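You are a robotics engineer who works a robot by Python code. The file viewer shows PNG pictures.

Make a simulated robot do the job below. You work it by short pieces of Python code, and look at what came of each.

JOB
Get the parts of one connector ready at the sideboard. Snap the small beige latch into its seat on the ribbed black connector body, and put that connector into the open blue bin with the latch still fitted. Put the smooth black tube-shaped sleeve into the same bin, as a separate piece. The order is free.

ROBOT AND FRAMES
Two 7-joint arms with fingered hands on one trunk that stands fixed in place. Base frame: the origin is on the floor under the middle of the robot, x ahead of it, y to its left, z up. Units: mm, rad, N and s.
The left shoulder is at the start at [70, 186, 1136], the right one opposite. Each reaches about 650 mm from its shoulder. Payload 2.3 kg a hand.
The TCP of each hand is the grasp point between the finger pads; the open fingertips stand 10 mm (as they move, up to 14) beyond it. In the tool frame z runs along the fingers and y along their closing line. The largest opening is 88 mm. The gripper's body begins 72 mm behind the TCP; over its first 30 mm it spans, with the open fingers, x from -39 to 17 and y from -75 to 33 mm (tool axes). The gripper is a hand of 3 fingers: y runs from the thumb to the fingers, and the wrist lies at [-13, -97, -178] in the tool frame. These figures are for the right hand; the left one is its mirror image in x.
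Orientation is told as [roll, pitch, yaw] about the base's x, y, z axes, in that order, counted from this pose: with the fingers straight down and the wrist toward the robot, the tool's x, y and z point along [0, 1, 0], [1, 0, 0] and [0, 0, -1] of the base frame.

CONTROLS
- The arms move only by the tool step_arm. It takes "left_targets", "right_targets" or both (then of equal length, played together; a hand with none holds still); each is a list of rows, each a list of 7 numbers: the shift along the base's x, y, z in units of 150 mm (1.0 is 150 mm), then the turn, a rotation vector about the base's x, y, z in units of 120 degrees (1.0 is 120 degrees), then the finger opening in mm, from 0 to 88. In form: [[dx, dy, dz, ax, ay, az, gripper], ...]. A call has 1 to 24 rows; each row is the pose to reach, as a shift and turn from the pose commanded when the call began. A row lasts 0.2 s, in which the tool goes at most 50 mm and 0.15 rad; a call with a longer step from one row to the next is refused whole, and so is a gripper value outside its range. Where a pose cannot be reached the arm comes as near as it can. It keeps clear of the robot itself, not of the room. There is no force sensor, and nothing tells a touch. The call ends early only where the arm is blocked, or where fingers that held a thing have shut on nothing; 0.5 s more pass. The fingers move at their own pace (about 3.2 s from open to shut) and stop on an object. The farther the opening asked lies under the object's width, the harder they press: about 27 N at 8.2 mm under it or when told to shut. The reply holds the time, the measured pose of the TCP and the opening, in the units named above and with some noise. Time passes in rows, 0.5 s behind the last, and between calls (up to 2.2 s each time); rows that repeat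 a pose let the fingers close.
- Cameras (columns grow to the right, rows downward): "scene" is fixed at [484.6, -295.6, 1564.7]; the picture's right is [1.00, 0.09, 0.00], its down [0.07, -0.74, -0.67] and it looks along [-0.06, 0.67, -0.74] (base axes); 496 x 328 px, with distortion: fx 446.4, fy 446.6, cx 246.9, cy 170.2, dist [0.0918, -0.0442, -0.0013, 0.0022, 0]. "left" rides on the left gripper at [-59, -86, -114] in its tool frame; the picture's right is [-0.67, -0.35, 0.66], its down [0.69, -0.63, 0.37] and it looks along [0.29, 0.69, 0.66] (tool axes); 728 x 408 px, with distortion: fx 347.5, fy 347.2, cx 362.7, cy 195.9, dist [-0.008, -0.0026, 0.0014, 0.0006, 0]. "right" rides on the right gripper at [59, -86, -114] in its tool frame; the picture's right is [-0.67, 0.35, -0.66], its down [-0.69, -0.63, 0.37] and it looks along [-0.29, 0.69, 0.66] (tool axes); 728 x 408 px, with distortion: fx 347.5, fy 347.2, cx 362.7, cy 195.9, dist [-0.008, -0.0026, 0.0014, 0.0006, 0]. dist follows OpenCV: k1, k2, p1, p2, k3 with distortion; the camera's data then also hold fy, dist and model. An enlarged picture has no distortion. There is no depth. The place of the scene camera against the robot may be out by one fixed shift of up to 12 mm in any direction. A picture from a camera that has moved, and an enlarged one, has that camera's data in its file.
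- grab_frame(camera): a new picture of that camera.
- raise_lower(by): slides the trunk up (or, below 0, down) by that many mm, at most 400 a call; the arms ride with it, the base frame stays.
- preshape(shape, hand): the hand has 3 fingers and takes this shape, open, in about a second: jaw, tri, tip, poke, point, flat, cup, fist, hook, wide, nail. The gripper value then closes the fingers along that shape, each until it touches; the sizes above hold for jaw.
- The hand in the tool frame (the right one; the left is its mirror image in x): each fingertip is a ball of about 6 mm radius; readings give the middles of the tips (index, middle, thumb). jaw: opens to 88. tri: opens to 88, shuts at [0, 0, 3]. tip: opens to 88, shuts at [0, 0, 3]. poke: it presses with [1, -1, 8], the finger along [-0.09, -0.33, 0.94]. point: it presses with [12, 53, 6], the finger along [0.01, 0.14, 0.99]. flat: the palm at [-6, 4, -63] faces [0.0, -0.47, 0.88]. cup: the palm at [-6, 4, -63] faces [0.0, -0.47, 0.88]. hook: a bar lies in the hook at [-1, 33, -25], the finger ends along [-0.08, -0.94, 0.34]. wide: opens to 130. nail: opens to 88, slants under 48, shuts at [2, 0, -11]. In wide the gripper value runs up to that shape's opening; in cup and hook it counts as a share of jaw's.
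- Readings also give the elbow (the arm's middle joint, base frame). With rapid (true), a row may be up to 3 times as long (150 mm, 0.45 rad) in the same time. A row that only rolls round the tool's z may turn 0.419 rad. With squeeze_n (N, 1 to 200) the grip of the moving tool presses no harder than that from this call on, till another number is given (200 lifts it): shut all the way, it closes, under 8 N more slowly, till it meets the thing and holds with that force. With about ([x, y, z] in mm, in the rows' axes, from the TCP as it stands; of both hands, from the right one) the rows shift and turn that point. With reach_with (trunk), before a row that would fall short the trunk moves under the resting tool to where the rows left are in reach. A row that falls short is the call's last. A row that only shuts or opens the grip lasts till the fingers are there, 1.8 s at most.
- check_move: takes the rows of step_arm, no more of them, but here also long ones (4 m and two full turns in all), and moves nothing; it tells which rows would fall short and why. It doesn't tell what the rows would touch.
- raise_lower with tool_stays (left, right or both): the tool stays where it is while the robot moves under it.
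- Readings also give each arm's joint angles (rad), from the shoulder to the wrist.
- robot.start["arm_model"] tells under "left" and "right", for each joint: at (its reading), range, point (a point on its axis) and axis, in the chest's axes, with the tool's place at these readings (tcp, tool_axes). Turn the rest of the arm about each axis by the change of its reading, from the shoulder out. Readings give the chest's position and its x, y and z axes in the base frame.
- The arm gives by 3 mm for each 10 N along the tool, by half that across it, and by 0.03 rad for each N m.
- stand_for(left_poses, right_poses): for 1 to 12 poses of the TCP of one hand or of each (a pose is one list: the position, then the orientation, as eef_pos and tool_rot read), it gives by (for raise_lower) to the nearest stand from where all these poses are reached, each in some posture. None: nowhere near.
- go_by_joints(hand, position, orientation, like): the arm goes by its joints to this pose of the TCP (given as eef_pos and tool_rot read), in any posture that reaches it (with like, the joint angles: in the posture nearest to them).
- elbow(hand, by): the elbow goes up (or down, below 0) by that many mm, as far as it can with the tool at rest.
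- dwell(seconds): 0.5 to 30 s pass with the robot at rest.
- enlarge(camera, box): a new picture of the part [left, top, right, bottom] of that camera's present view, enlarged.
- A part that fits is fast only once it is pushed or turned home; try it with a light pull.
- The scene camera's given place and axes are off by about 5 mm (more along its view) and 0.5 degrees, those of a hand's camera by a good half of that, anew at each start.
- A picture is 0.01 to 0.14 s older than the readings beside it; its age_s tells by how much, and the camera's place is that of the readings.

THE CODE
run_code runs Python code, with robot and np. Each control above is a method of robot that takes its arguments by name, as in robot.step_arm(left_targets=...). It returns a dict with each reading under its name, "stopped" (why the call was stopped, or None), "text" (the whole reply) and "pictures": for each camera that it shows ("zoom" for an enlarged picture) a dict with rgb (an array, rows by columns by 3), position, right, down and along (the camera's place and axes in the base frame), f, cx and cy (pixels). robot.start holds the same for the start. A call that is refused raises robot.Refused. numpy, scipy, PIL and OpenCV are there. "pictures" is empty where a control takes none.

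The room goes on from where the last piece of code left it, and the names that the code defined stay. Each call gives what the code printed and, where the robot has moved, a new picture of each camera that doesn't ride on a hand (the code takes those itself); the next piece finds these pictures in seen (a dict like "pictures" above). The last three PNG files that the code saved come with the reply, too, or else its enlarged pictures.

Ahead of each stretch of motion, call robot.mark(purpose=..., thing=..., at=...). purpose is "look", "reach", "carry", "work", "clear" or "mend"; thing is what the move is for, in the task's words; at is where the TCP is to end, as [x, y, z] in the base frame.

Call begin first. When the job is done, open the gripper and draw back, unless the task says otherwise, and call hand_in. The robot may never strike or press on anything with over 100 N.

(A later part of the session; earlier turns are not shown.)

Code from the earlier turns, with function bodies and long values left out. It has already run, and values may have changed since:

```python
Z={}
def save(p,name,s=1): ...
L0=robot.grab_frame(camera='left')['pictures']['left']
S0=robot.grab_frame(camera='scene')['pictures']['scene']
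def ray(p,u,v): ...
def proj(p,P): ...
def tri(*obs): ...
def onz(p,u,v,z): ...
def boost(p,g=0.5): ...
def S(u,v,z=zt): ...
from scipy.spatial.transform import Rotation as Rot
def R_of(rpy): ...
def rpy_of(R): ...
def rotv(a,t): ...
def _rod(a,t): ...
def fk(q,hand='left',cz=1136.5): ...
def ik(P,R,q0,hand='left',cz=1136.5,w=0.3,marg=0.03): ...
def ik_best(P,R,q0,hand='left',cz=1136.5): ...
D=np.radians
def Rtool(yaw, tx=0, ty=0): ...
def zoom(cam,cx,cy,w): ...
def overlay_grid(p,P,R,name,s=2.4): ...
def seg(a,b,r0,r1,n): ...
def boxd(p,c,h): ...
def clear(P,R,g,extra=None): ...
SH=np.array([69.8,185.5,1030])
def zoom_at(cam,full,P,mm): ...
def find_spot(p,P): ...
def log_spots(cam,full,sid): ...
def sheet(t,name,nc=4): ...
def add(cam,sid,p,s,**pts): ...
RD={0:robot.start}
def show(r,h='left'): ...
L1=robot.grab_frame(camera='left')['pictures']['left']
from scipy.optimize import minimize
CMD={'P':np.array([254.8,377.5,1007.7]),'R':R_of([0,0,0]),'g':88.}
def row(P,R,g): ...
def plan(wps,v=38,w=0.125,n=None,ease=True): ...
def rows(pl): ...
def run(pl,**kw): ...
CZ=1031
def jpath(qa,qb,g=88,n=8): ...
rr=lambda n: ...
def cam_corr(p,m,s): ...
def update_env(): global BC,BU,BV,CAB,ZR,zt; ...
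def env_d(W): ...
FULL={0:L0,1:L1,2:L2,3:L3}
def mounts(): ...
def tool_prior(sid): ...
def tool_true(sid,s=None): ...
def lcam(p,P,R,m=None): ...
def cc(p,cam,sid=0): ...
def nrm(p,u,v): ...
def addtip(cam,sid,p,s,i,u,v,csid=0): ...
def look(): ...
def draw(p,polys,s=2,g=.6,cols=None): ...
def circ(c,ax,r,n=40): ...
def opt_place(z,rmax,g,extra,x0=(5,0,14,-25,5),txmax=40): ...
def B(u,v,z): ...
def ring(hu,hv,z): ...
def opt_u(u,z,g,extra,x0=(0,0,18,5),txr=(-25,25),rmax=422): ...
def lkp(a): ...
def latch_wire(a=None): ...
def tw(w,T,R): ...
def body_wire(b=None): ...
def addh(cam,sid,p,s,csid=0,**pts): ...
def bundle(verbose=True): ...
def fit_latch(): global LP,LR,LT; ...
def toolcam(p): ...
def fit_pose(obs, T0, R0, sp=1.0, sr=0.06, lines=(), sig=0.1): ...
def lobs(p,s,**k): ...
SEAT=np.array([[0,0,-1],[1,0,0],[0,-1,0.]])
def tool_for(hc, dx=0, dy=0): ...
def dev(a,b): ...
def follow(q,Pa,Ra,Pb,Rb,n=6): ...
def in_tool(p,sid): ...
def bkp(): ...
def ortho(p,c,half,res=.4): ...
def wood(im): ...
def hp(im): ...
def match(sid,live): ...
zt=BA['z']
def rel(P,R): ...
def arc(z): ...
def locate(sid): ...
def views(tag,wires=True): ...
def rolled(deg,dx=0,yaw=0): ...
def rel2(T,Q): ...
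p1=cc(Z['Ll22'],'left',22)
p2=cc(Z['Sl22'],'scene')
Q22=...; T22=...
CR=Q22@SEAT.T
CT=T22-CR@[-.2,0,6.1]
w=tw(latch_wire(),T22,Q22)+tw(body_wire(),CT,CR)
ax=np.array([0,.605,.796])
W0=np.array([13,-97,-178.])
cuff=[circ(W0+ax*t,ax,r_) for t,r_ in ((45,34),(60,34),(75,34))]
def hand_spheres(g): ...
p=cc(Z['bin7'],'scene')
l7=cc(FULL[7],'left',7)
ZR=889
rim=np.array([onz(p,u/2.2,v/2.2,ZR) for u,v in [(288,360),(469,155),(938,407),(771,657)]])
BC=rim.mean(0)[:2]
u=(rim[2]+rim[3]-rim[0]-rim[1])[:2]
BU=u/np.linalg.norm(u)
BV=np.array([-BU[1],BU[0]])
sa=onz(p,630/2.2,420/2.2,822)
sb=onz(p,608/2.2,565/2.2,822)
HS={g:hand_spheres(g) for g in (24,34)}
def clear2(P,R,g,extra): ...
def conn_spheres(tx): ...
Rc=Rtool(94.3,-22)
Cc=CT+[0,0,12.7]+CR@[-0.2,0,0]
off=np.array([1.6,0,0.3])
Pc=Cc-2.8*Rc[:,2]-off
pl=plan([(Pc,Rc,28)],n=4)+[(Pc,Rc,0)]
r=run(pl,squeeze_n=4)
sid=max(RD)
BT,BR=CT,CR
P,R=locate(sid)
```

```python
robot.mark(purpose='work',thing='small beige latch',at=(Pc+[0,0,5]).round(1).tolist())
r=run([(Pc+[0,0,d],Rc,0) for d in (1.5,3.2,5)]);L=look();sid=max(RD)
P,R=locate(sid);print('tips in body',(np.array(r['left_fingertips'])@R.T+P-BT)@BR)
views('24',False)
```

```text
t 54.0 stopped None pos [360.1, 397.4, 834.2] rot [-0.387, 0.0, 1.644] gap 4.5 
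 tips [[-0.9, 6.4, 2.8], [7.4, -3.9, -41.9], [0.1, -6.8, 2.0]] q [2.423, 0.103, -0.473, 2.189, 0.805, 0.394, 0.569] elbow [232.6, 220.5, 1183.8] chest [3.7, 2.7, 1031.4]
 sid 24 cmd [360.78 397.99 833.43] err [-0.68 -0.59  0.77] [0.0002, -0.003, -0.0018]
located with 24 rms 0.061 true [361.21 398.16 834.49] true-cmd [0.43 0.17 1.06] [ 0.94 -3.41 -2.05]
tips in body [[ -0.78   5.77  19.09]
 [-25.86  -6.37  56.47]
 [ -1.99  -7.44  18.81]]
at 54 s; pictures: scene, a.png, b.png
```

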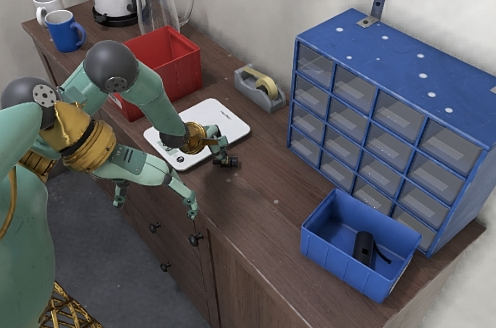

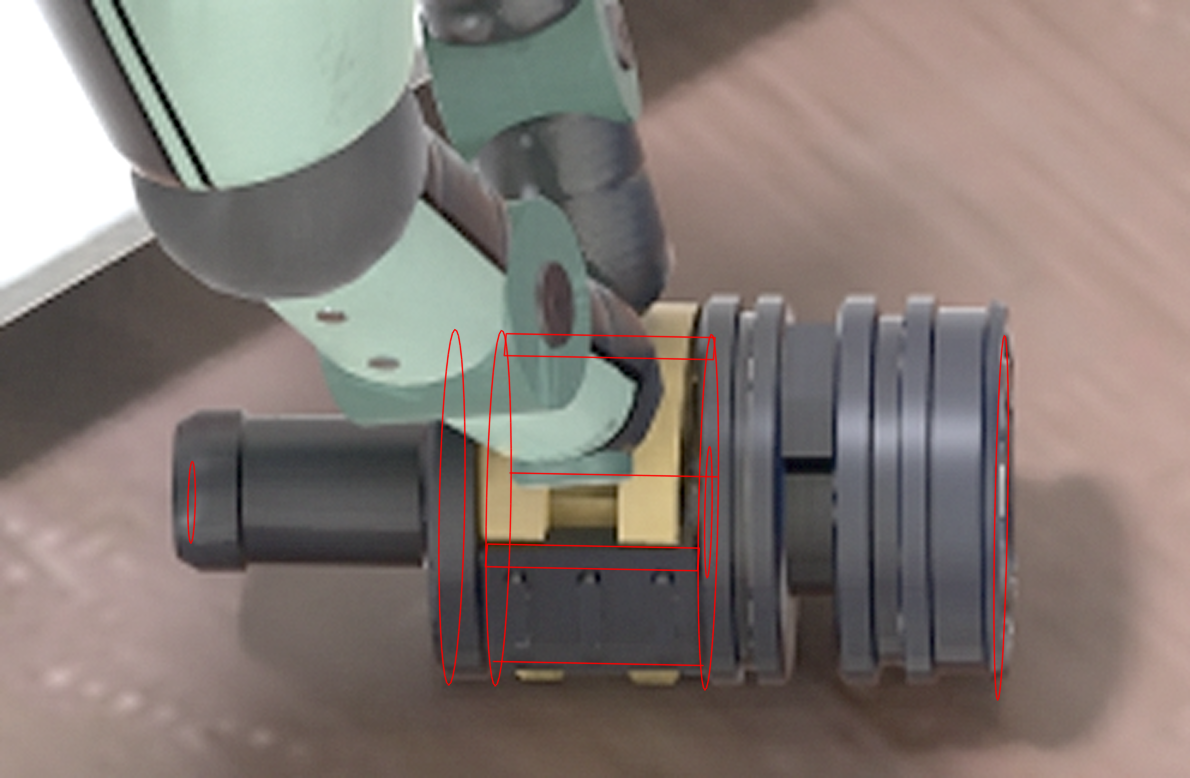

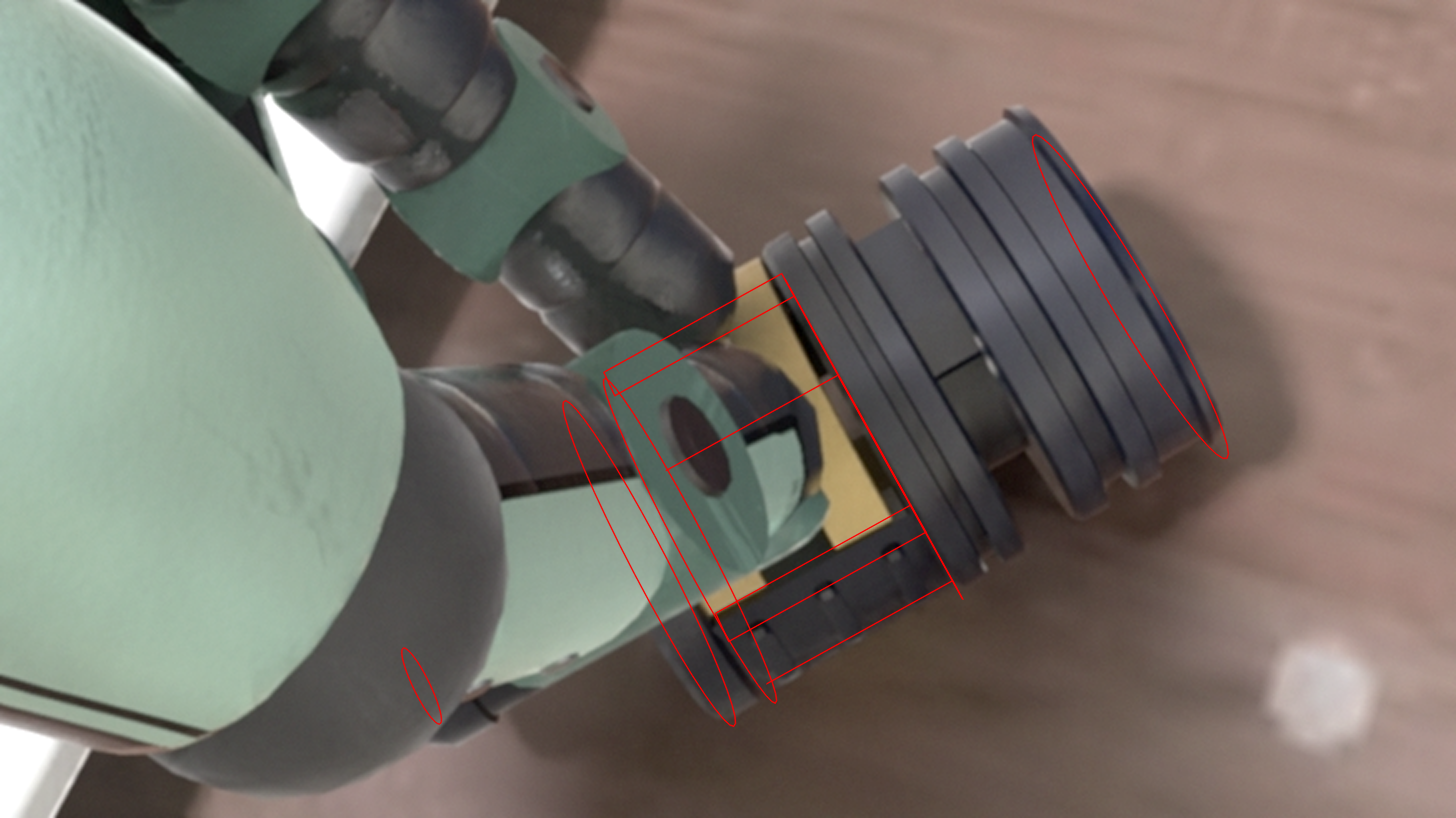

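```python
p1=cc(Z['Ll24'],'left',24);p2=cc(Z['Sl24'],'scene')
T24,Q24=fit_pose(lobs(p1,2,botL=(891,519),lowL=(836,550),capL=(712,617),botR=(757,258))+lobs(p2,2.4,lowL=(618,543),botL=(679,545),uppL=(545,542),capL=(485,540)),T22+[0,.8,0],Q22,sp=.3,sr=.1)
CR=Q24@SEAT.T;CT=T24-CR@[-.2,0,6.1];print(T24,CT,np.degrees(Rot.from_matrix(CR).as_euler('xyz')))
Rc=rotv([1,.08,0],D(-3.5))@Rtool(94.3,-22)
Cc=np.array([T24[0]-.1,T24[1]+.5,823.9])
Pc2=Cc-2.6*Rc[:,2]-[0.7,-0.2,0.5]
robot.mark(purpose='work',thing='small beige latch',at=Pc2.round(1).tolist())
P_=CMD['P'].copy()
r=run([(P_,CMD['R'],27)]+[(P_+(Pc2-P_)*t,Rc,27) for t in (.35,.75,1)]);L=look();sid=max(RD)
BT,BR=CT,CR
P,R=locate(sid);print('tips in body',(np.array(r['left_fingertips'])@R.T+P-BT)@BR)
views('25',False)
```

```text
fit shift [-0.43  0.63  0.42] rot deg [-0.52 -1.08 -1.1 ] sd [0.06 0.12 0.17] [0.45 0.72 0.26] res [ 0.09 -0.    0.15 -0.11  0.1  -0.06  0.03  0.03  0.02  0.02 -0.19 -0.03 -0.17 -0.02 -0.03  0.04]
[363.06 399.79 819.94] [363.31 399.45 813.86] [-3.28 -0.25  2.98]
t 55.8 stopped None pos [362.1, 399.9, 826.2] rot [-0.387, 0.063, 1.643] gap 26.1 
 tips [[-0.4, 18.4, 3.1], [7.8, -2.7, -40.3], [-0.2, -19.7, 3.1]] q [2.429, 0.183, -0.482, 2.152, 0.761, 0.36, 0.557] elbow [231.5, 237.2, 1185.6] chest [3.8, 2.8, 1031.4]
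 sid 25 cmd [361.28 400.56 825.81] err [ 0.82 -0.66  0.39] [-0.0017, -0.0029, -0.0027]
located with 24 rms 0.064 true [362.13 401.09 826.27] true-cmd [0.86 0.52 0.47] [ 0.08 -1.93 -3.46]
tips in body [[  0.14  19.4    9.7 ]
 [-23.26  -2.02  46.98]
 [  0.7  -18.7    9.77]]
at 56 s; pictures: scene, a.png, b.png
```

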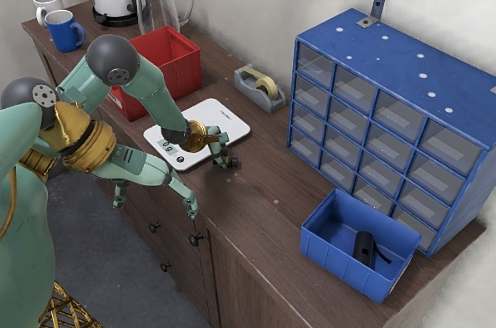

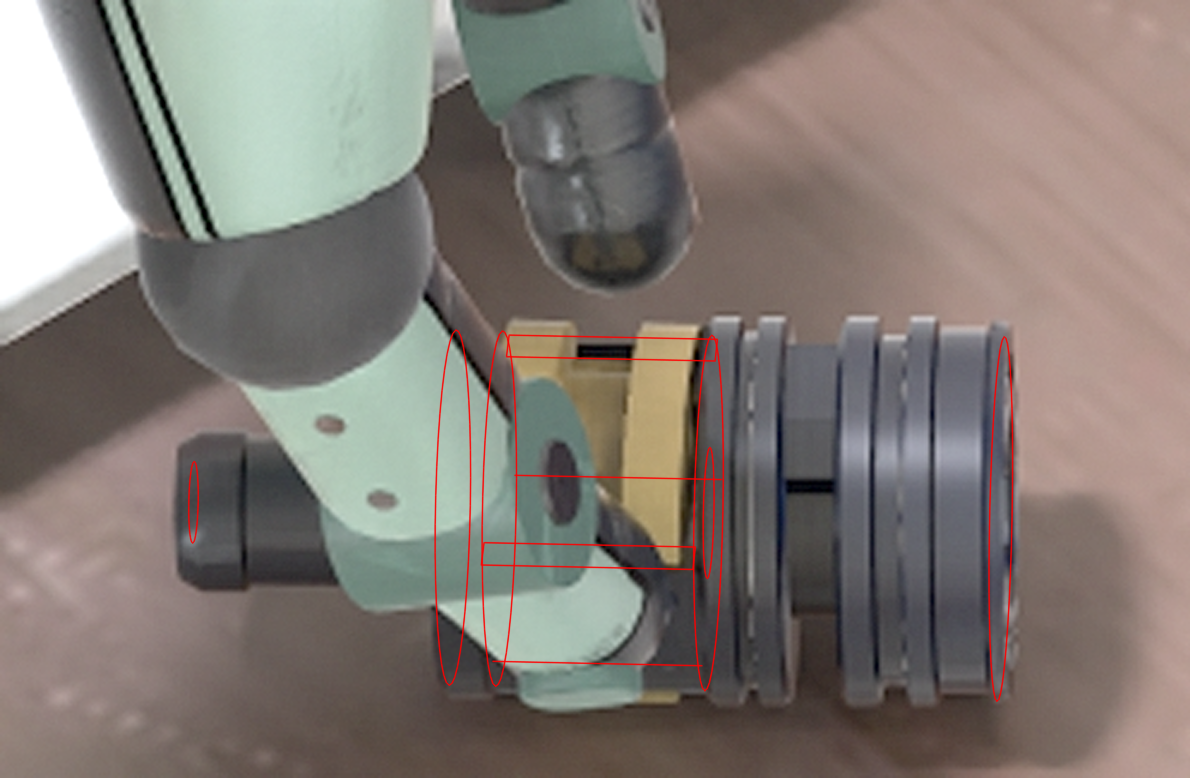

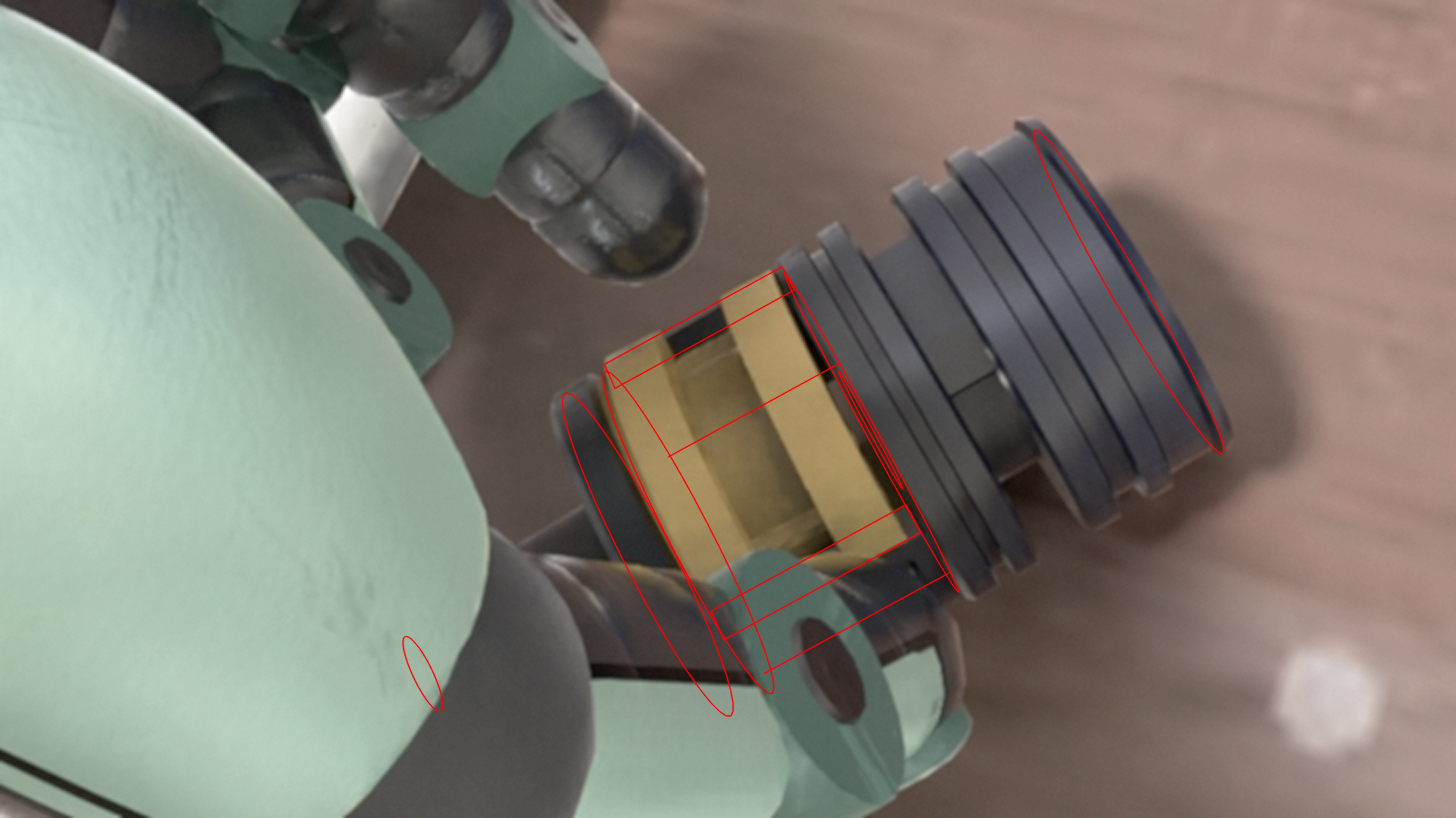

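```python
Pc2=Pc2+[-0.4,0,0.3]
r=run([(Pc2,Rc,0)],squeeze_n=2.5);L=look();sid=max(RD)
P,R=locate(sid);print('tips in body',(np.array(r['left_fingertips'])@R.T+P-BT)@BR)
views('26',False);save(draw(cc(Z['Sl26'],'scene'),tw(body_wire(),BT,BR),2.4,.7),'c.png')
r=run([(Pc2+[0,0,d],Rc,0) for d in (1.5,3.2,5)]);L=look();sid=max(RD)
P,R=locate(sid);print('tips in body',(np.array(r['left_fingertips'])@R.T+P-BT)@BR)
views('27',False)
```

```text
t 57.1 stopped None pos [361.1, 399.3, 826.8] rot [-0.387, 0.063, 1.643] gap 10.4 
 tips [[-1.5, 10.8, 3.9], [7.1, -2.7, -43.0], [-0.1, -12.4, 2.9]] q [2.433, 0.182, -0.483, 2.155, 0.759, 0.358, 0.555] elbow [226.8, 238.1, 1188.8] chest [3.4, 2.5, 1031.4]
 sid 26 cmd [360.88 400.56 826.11] err [ 0.22 -1.26  0.69] [-0.0017, -0.0029, -0.0027]
located with 23 rms 0.067 true [361.22 400.92 827.39] true-cmd [0.34 0.36 1.28] [ 0.26 -2.15 -3.03]
tips in body [[  0.68  11.64  10.52]
 [-24.55  -2.21  50.85]
 [ -0.53 -11.58  11.01]]
t 58.1 stopped None pos [361.1, 399.5, 831.6] rot [-0.386, 0.062, 1.644] gap 9.2 
 tips [[-1.3, 7.3, 4.0], [7.1, -2.7, -43.0], [0.1, -8.8, 1.7]] q [2.443, 0.164, -0.492, 2.159, 0.771, 0.339, 0.55] elbow [229.4, 236.6, 1191.4] chest [3.5, 2.7, 1031.4]
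 sid 27 cmd [360.88 400.56 831.11] err [ 0.22 -1.06  0.49] [-0.0008, -0.0018, -0.0017]
located with 24 rms 0.059 true [361.5  400.26 831.28] true-cmd [ 0.62 -0.3   0.17] [-0.96 -1.91 -2.33]
tips in body [[  0.86   7.24  14.19]
 [-24.28  -3.08  54.7 ]
 [ -0.96  -8.89  15.88]]
at 58 s; pictures: scene, c.png, a.png, b.png
```

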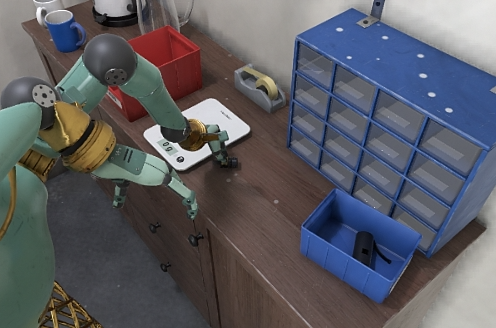

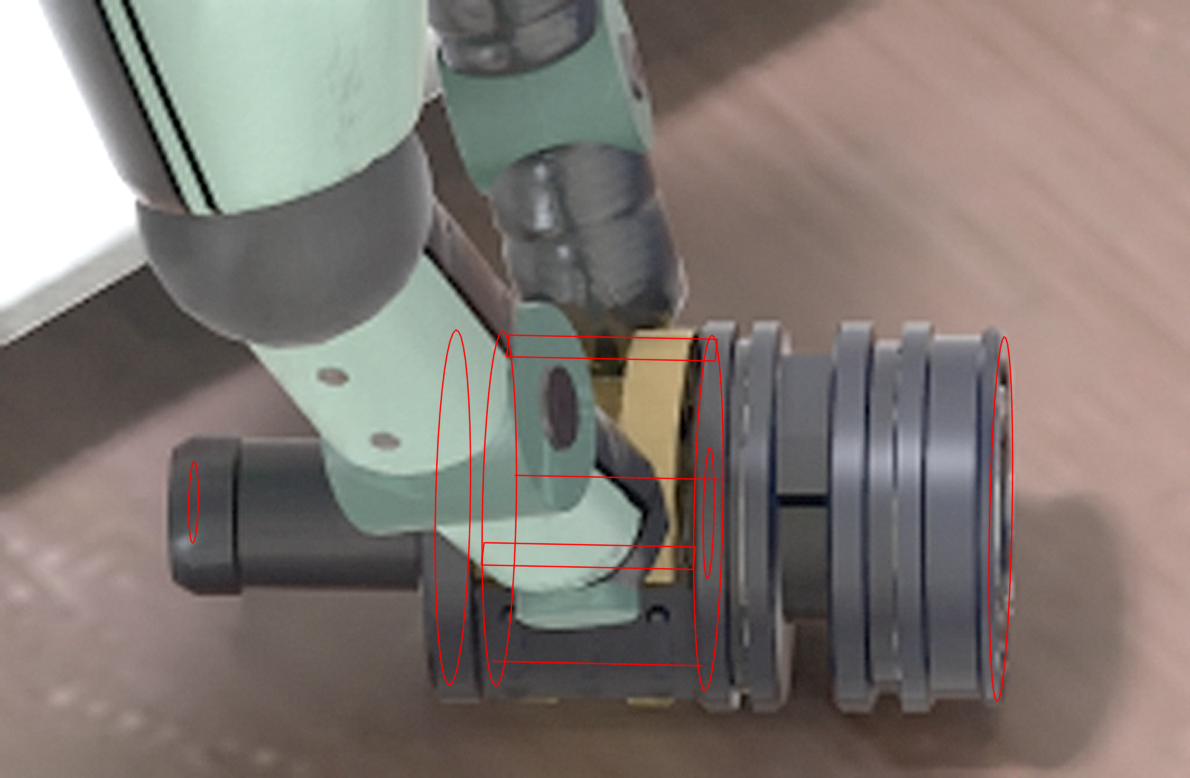

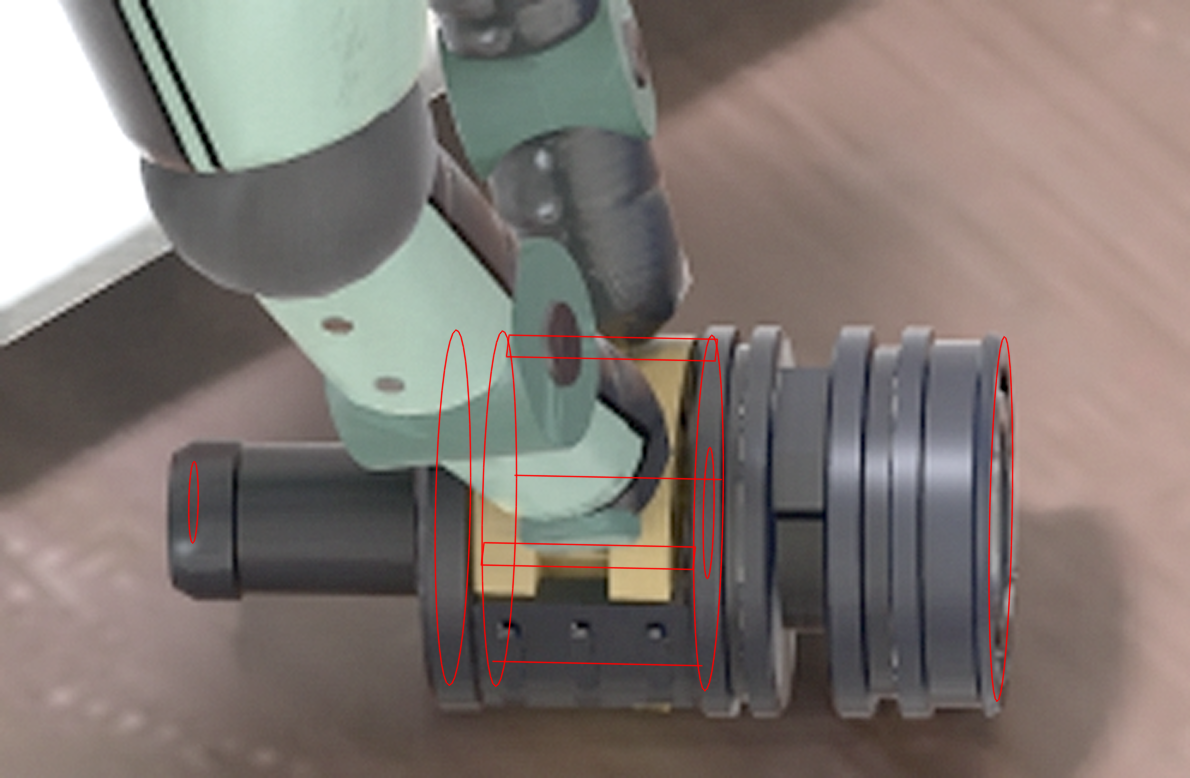

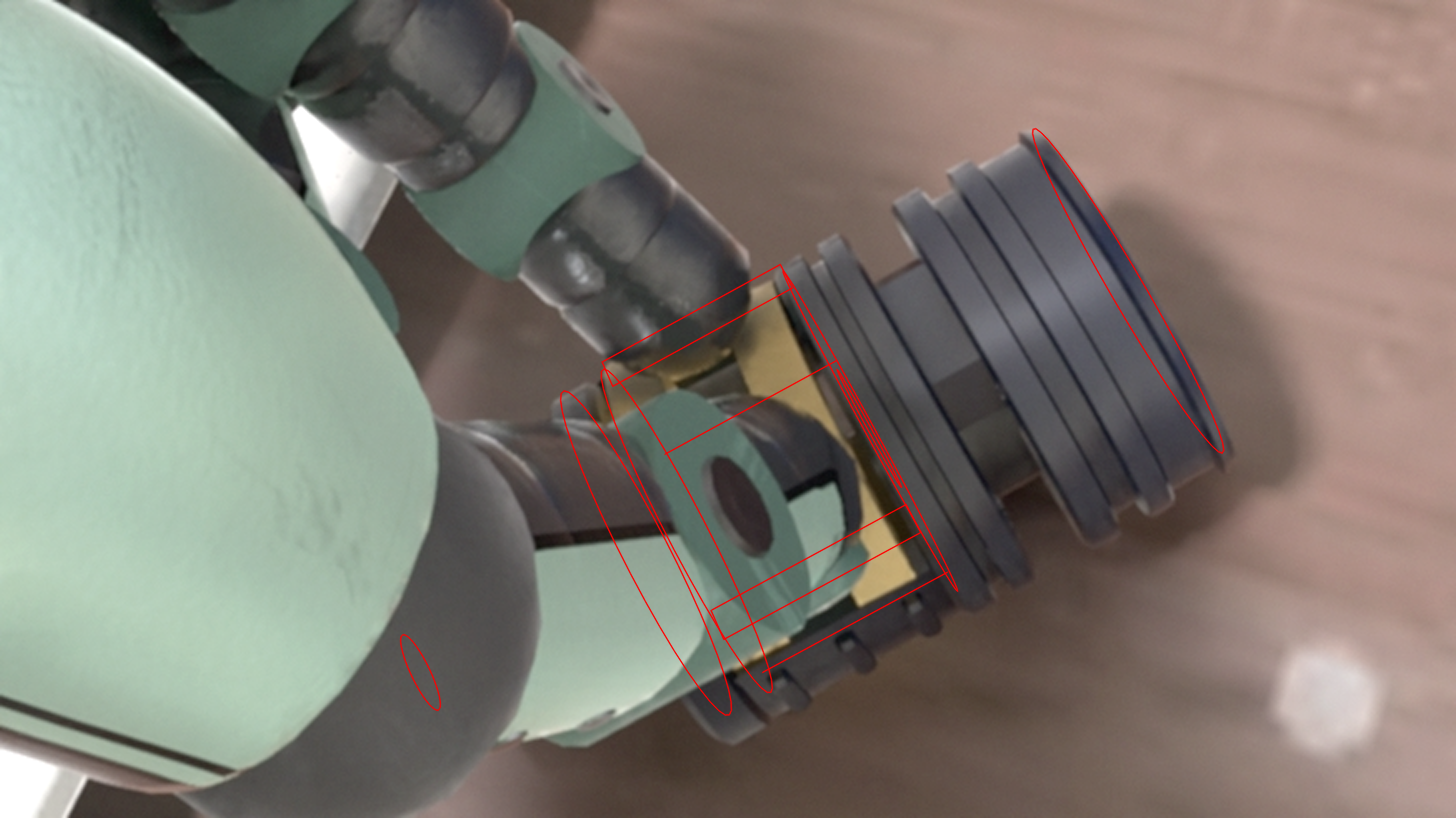

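```python
s0=cc(S0,'scene');l0=cc(L0,'left',0);l1=cc(L1,'left',1)
print('tare button',tri((l0,815/1.5,508/1.5),(l1,756/1.5,489/1.5),(s0,180,159.5)))
zs=tri((l0,815/1.5,508/1.5),(l1,756/1.5,489/1.5),(s0,180,159.5))[0][2]
e1=onz(l1,560/1.5,404/1.5,zs-2);e2=onz(l1,770/1.5,434/1.5,zs-2);print(e1,e2)
en=np.array([-(e1-e2)[1],(e1-e2)[0],0]);en/=np.linalg.norm(en)
def scale_clear(P,R,g):
    s=hand_spheres(g);W=s[:,:3]@R.T+P
    d=np.hypot(np.maximum(0,-(W-e1)@en),np.maximum(0,W[:,2]-zs))-s[:,3];return d.min().round(1),s[d.argmin()].round(),(W[:,2]-s[:,3]).min()-zt
Cg=np.array([364.6,399.1,813.6])
for tx in (-30,-35,-40,-45):
    R=Rtool(94.5,tx);print(tx,scale_clear(Cg-2.8*R[:,2],R,34))
for tx0 in (-38,):
  ex=conn_spheres(tx0)
  for zz in (822,832):
    def PR(x): return B(x[2],x[3],zz),Rtool(x[0],x[4],x[1])
    def f(x):
        P,R=PR(x);r=np.linalg.norm(P+R@[13,-97,-178]-SH);c=clear2(P,R,34,np.vstack([ex,conn_spheres(x[4])]))
        return -min(c[0],c[1]+3)+3*max(0,r-432)+3*max(0,abs(x[2])-60,abs(x[3])-40)
    b=min([minimize(f,np.array([20,5,-35,0,0])+np.random.randn(5)*[20,5,8,6,6],method='Nelder-Mead',options=dict(maxfev=700)) for _ in range(8)],key=lambda s:s.fun)
    print(zz,b.x,np.round(clear2(*PR(b.x),34,ex),1),PR(b.x)[0])
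```

```text
tare button (array([259.4, 393.7, 819.8]), [0.3, 0.3, 0.5])
[390.76 481.58 817.8 ] [278.85 369.34 817.8 ]
-30 (np.float64(8.4), array([ 11.,  30., -32.,  10.]), np.float64(5.6558390987303255))
-35 (np.float64(6.0), array([ 11.,  30., -32.,  10.]), np.float64(5.618340411133886))
-40 (np.float64(3.4), array([ 11.,  30., -32.,  10.]), np.float64(5.575854330197899))
-45 (np.float64(0.6), array([ 11.,  30., -32.,  10.]), np.float64(5.528704200651987))
822 [ 23.81   9.41 -41.27   9.02   5.28] [8.4 5.4] [611.01 212.38 822.  ]
832 [ 22.76   6.25 -37.43   4.51  -0.4 ] [9.2 6.8] [611.77 206.49 832.  ]
at 58 s; pictures: none, as the robot has not moved
```

```python
Rk=Rtool(94.3,-34)
Pk=Cg-2.8*Rk[:,2]-[0.7,0,0.4]
robot.mark(purpose='reach',thing='ribbed black connector body with the latch',at=Pk.round(1).tolist())
P_=CMD['P'].copy();R_=CMD['R'];sv=dict(CMD);CMD['g']=35
pl=plan([(Pk,Rk,35)],n=4);CMD.update(sv)
r=run([(P_,R_,35)]+pl);L=look();sid=max(RD)
P,R=locate(sid);print('tips in body',(np.array(r['left_fingertips'])@R.T+P-BT)@BR)
views('28',False)
```

```text
t 60.1 stopped None pos [362.9, 399.3, 814.5] rot [-0.591, -0.001, 1.643] gap 34.8 
 tips [[0.1, 22.2, 2.3], [7.4, -2.7, -39.3], [0.2, -24.2, 3.5]] q [2.388, 0.41, -0.346, 2.271, 0.522, 0.843, 0.773] elbow [226.0, 282.0, 1169.1] chest [4.5, 2.1, 1031.5]
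 sid 28 cmd [362.34 398.98 815.52] err [ 0.56  0.32 -1.02] [0.0008, 0.0025, -0.0028]
located with 23 rms 0.072 true [363.9  399.84 815.58] true-cmd [1.56 0.85 0.06] [ 1.54  1.56 -0.93]
tips in body [[  1.32  22.55   1.09]
 [-27.26  -4.74  30.11]
 [  2.93 -23.68  -2.7 ]]
at 60 s; pictures: scene, a.png, b.png
```

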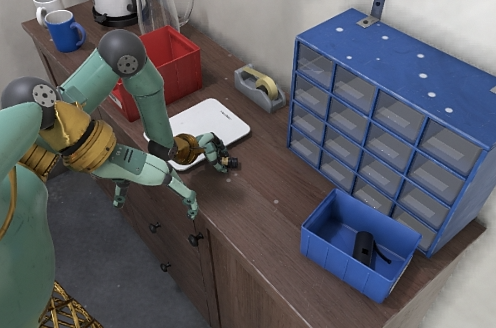

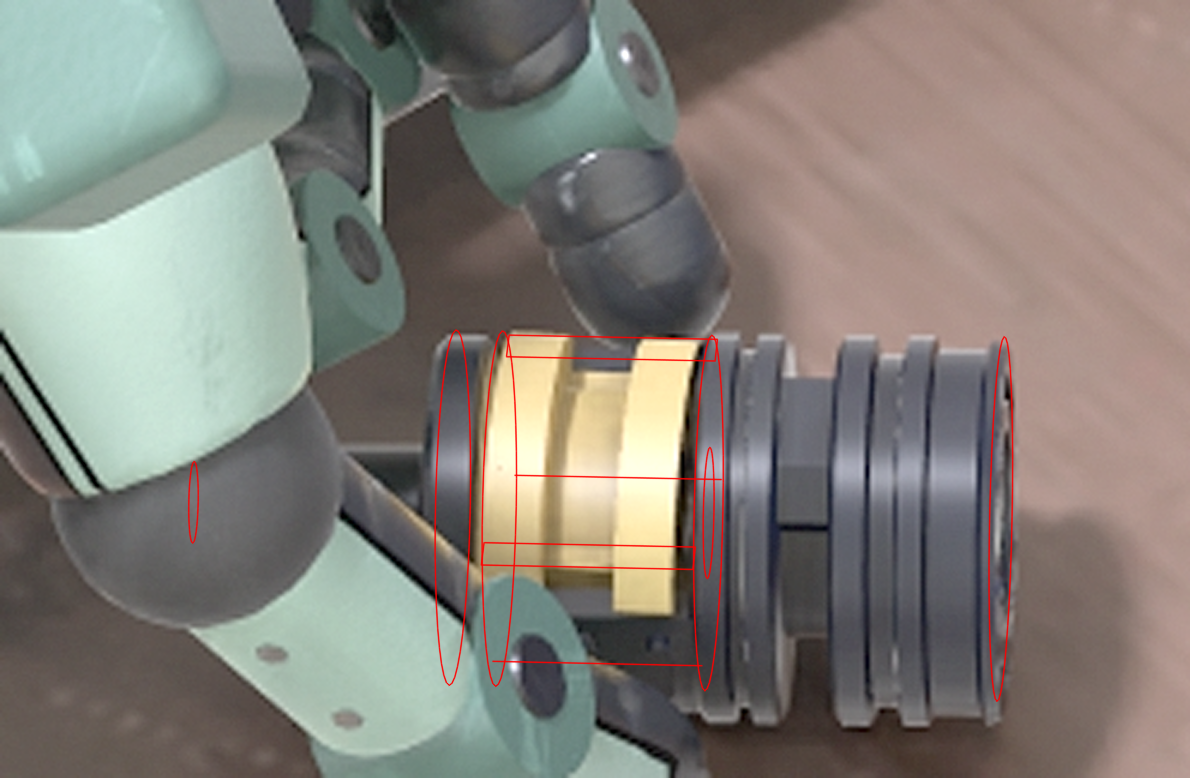

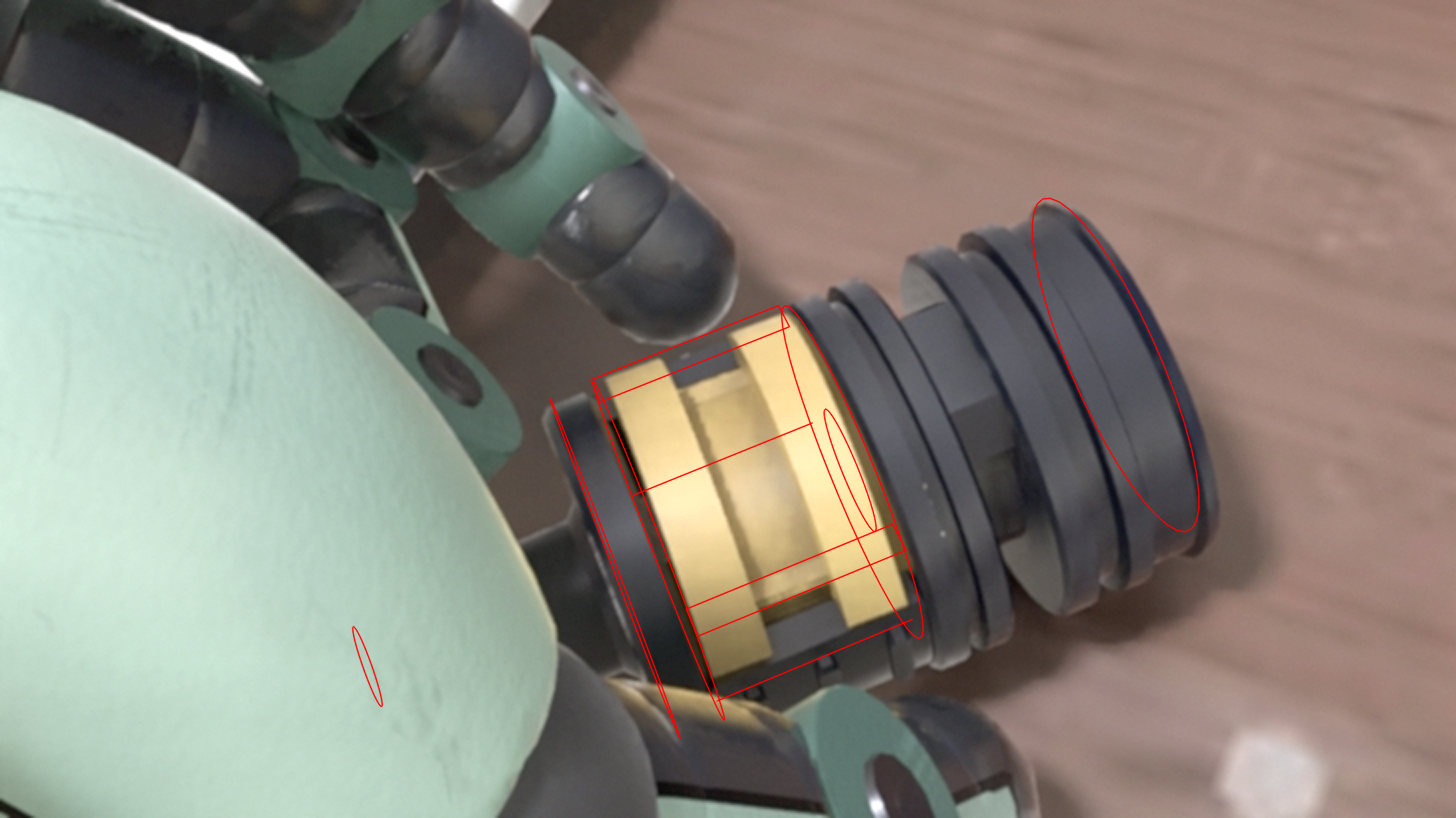

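```python
Pk2=Pk+[0,-1.0,0.5]
r=run([(Pk2,Rk,0),(Pk2,Rk,0)],squeeze_n=8);L=look();sid=max(RD)
Z['C29']=zoom('left',392,255,150);save(boost(Z['C29'],.7),'a.png',2)
views('29',False);save(boost(Z['C29'],.7),'b.png',2)
Rv=Rtool(24,24,6);Pv=np.array([590,225,945.])
pl=plan([(Pk2+[2,-2,30],Rtool(94,-31),0),([420,350,905],Rtool(70,-10,3),0),([510,280,945],Rtool(42,12,6),0),(Pv,Rv,0)],v=28,w=.12)
ex=conn_spheres(-34)
print(len(pl),[np.round(clear(P,R,24,ex)).tolist() for P,R,g in pl])
Rd=Rtool(23.5,3,8);Pd=np.array([611.3,210,827.])
dn=[(Pd+[-3,2,95],Rtool(23.5,12,7),0),(Pd+[0,0,50],Rd,0),(Pd,Rd,0)]
print(robot.check_move(left_targets=rows(pl+dn))['text'])
q=np.array(r['left_joint angles'])
for P,R,g in (pl+dn):
    q,e=ik(P,R,q,cz=CZ);print(q,round(e,1),fk(q,cz=CZ)[2][3].round())
```

```text
t 61.0 stopped None pos [363.1, 398.4, 816.2] rot [-0.591, -0.001, 1.643] gap 21.4 
 tips [[-0.4, 17.9, 3.3], [7.4, -2.7, -39.3], [0.0, -17.1, 3.0]] q [2.388, 0.407, -0.344, 2.274, 0.525, 0.843, 0.773] elbow [224.6, 281.7, 1167.8] chest [4.5, 1.9, 1031.5]
 sid 29 cmd [362.34 397.98 816.02] err [0.76 0.42 0.18] [0.0008, 0.0025, -0.0028]
16 [[210.0, 125.0, 12.0], [211.0, 124.0, 32.0], [205.0, 123.0, 46.0], [196.0, 122.0, 58.0], [182.0, 113.0, 67.0], [164.0, 108.0, 75.0], [146.0, 105.0, 84.0], [129.0, 102.0, 93.0], [111.0, 99.0, 101.0], [93.0, 97.0, 108.0], [75.0, 95.0, 112.0], [56.0, 93.0, 113.0], [38.0, 89.0, 112.0], [25.0, 85.0, 112.0], [25.0, 81.0, 111.0], [30.0, 79.0, 111.0]]
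left hand would fall short: row 16, 17 (row 16: the arm is stretched; short by 6.0 mm and 0.017 rad; another posture of the arm reaches the last pose; with reach_with the robot looks for a place from which the rows are in reach)
left fingertips at the last pose, as now bent (base frame): [[628.0, 217.0, 827.0], [602.0, 211.0, 867.0], [596.0, 204.0, 822.0]]
[ 2.45  0.35 -0.38  2.27  0.58  0.74  0.72] 0.0 [ 221.  272. 1181.]
[ 2.53  0.23 -0.43  2.26  0.66  0.57  0.63] 0.0 [ 214.  246. 1199.]
[ 2.55  0.1  -0.48  2.22  0.7   0.4   0.54] 0.0 [ 213.  218. 1208.]
[ 2.53 -0.05 -0.53  2.16  0.73  0.21  0.48] 0.0 [ 217.  185. 1207.]
[ 2.49 -0.19 -0.59  2.07  0.72  0.02  0.47] 0.0 [ 223.  155. 1200.]
[ 2.45 -0.29 -0.64  1.97  0.68 -0.15  0.47] 0.0 [ 227.  134. 1190.]
[ 2.41 -0.35 -0.68  1.88  0.63 -0.27  0.47] 0.0 [ 229.  120. 1183.]
[ 2.42 -0.37 -0.65  1.79  0.43 -0.33  0.59] 0.0 [ 228.  116. 1182.]
[ 2.42 -0.37 -0.61  1.69  0.25 -0.4   0.67] 0.0 [ 229.  115. 1181.]
[ 2.39 -0.37 -0.59  1.57  0.15 -0.49  0.68] 0.0 [ 232.  114. 1177.]
[ 2.35 -0.37 -0.57  1.43  0.1  -0.57  0.65] 0.0 [ 238.  114. 1170.]
[ 2.29 -0.37 -0.57  1.28  0.06 -0.65  0.61] 0.0 [ 247.  115. 1159.]
[ 2.21 -0.36 -0.57  1.12  0.03 -0.72  0.58] 0.0 [ 257.  117. 1146.]
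[ 2.11 -0.33 -0.58  0.9  -0.01 -0.82  0.54] 0.0 [ 269.  122. 1128.]
[ 1.95 -0.26 -0.59  0.52 -0.04 -0.99  0.49] 0.0 [ 285.  139. 1096.]
[ 1.82 -0.19 -0.6   0.21 -0.07 -1.13  0.45] 3.8 [ 295.  156. 1067.]
[ 1.78 -0.14 -0.53  0.21  0.01 -0.99  0.52] 1.5 [ 297.  165. 1059.]
[ 1.89 -0.2  -0.46  0.69  0.08 -0.57  0.55] 0.0 [ 291.  150. 1082.]
[ 1.75 -0.2  -0.5   0.65  0.07 -0.48  0.62] 0.0 [ 296.  150. 1051.]
at 61 s; pictures: scene, a.png, b.png
```

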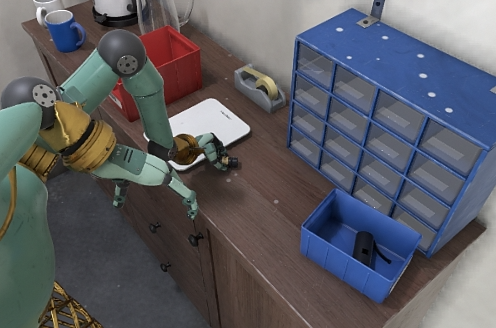

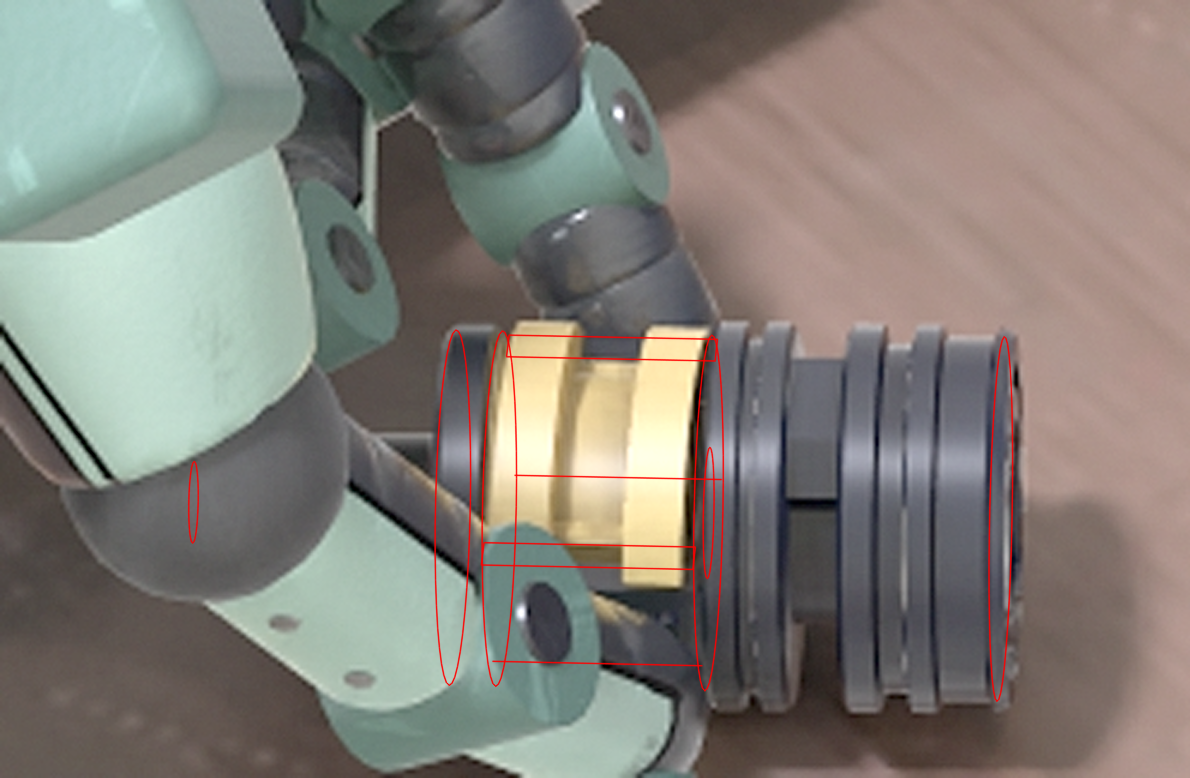

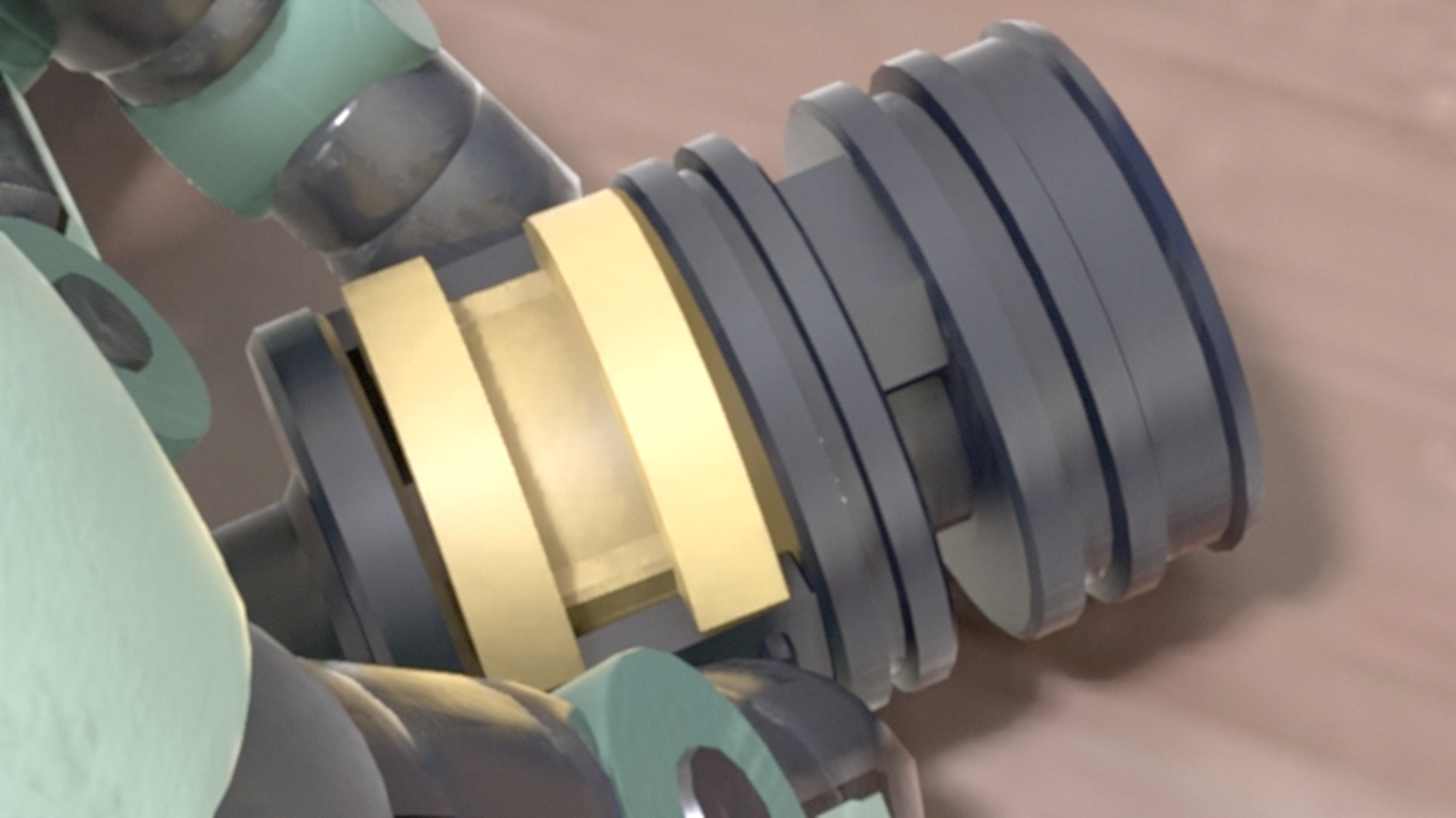

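```python
Rv=Rtool(24,24,12);Pv=np.array([545,250,942.])
pl=plan([(Pk2+[2,-2,30],Rtool(93,-31),0),([425,345,900],Rtool(62,-8,5),0),(Pv,Rv,0)],v=28,w=.12)
print(len(pl),[np.round(clear(P,R,24,ex)).tolist() for P,R,g in pl])
dn=[(Pd+[-12,6,105],Rtool(23.5,9,9),0),(Pd+[0,0,50],Rd,0),(Pd,Rd,0)]
txt=robot.check_move(left_targets=rows(pl+dn))['text'];print(txt)
if txt.startswith('every'):
    robot.mark(purpose='carry',thing='connector with the latch fitted',at=Pd.round(1).tolist())
    r=run(pl);L=look();sid=max(RD)
    Z['C30']=zoom('left',392,255,150);save(boost(Z['C30'],.7),'b.png',2)
    Z['S30']=zoom_at('scene',cc(S0,'scene'),Pv,110);save(boost(Z['S30'],.7),'a.png',2.4)
```

```text
15 [[211.0, 125.0, 13.0], [212.0, 124.0, 32.0], [207.0, 124.0, 44.0], [197.0, 123.0, 53.0], [186.0, 114.0, 60.0], [168.0, 110.0, 67.0], [151.0, 106.0, 73.0], [134.0, 105.0, 79.0], [117.0, 104.0, 84.0], [100.0, 103.0, 90.0], [82.0, 102.0, 95.0], [64.0, 101.0, 99.0], [46.0, 99.0, 103.0], [31.0, 98.0, 107.0], [26.0, 97.0, 108.0]]
every row is in reach
left fingertips at the last pose, as now bent (base frame): [[628.0, 217.0, 827.0], [602.0, 211.0, 867.0], [596.0, 204.0, 822.0]]
t 65.1 stopped None pos [547.4, 250.9, 942.4] rot [0.426, -0.191, 0.332] gap 22.5 
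 tips [[-1.2, 17.0, 3.1], [7.1, -2.2, -48.9], [-0.8, -15.8, 2.3]] q [2.339, -0.003, 0.162, 1.292, 1.859, 0.785, -1.979] elbow [250.0, 180.7, 1172.9] chest [4.6, 0.6, 1032.2]
 sid 30 cmd [545. 250. 942.] err [2.4 0.9 0.4] [-0.0011, -0.0003, -0.0009]
at 65 s; pictures: scene, b.png, a.png
```

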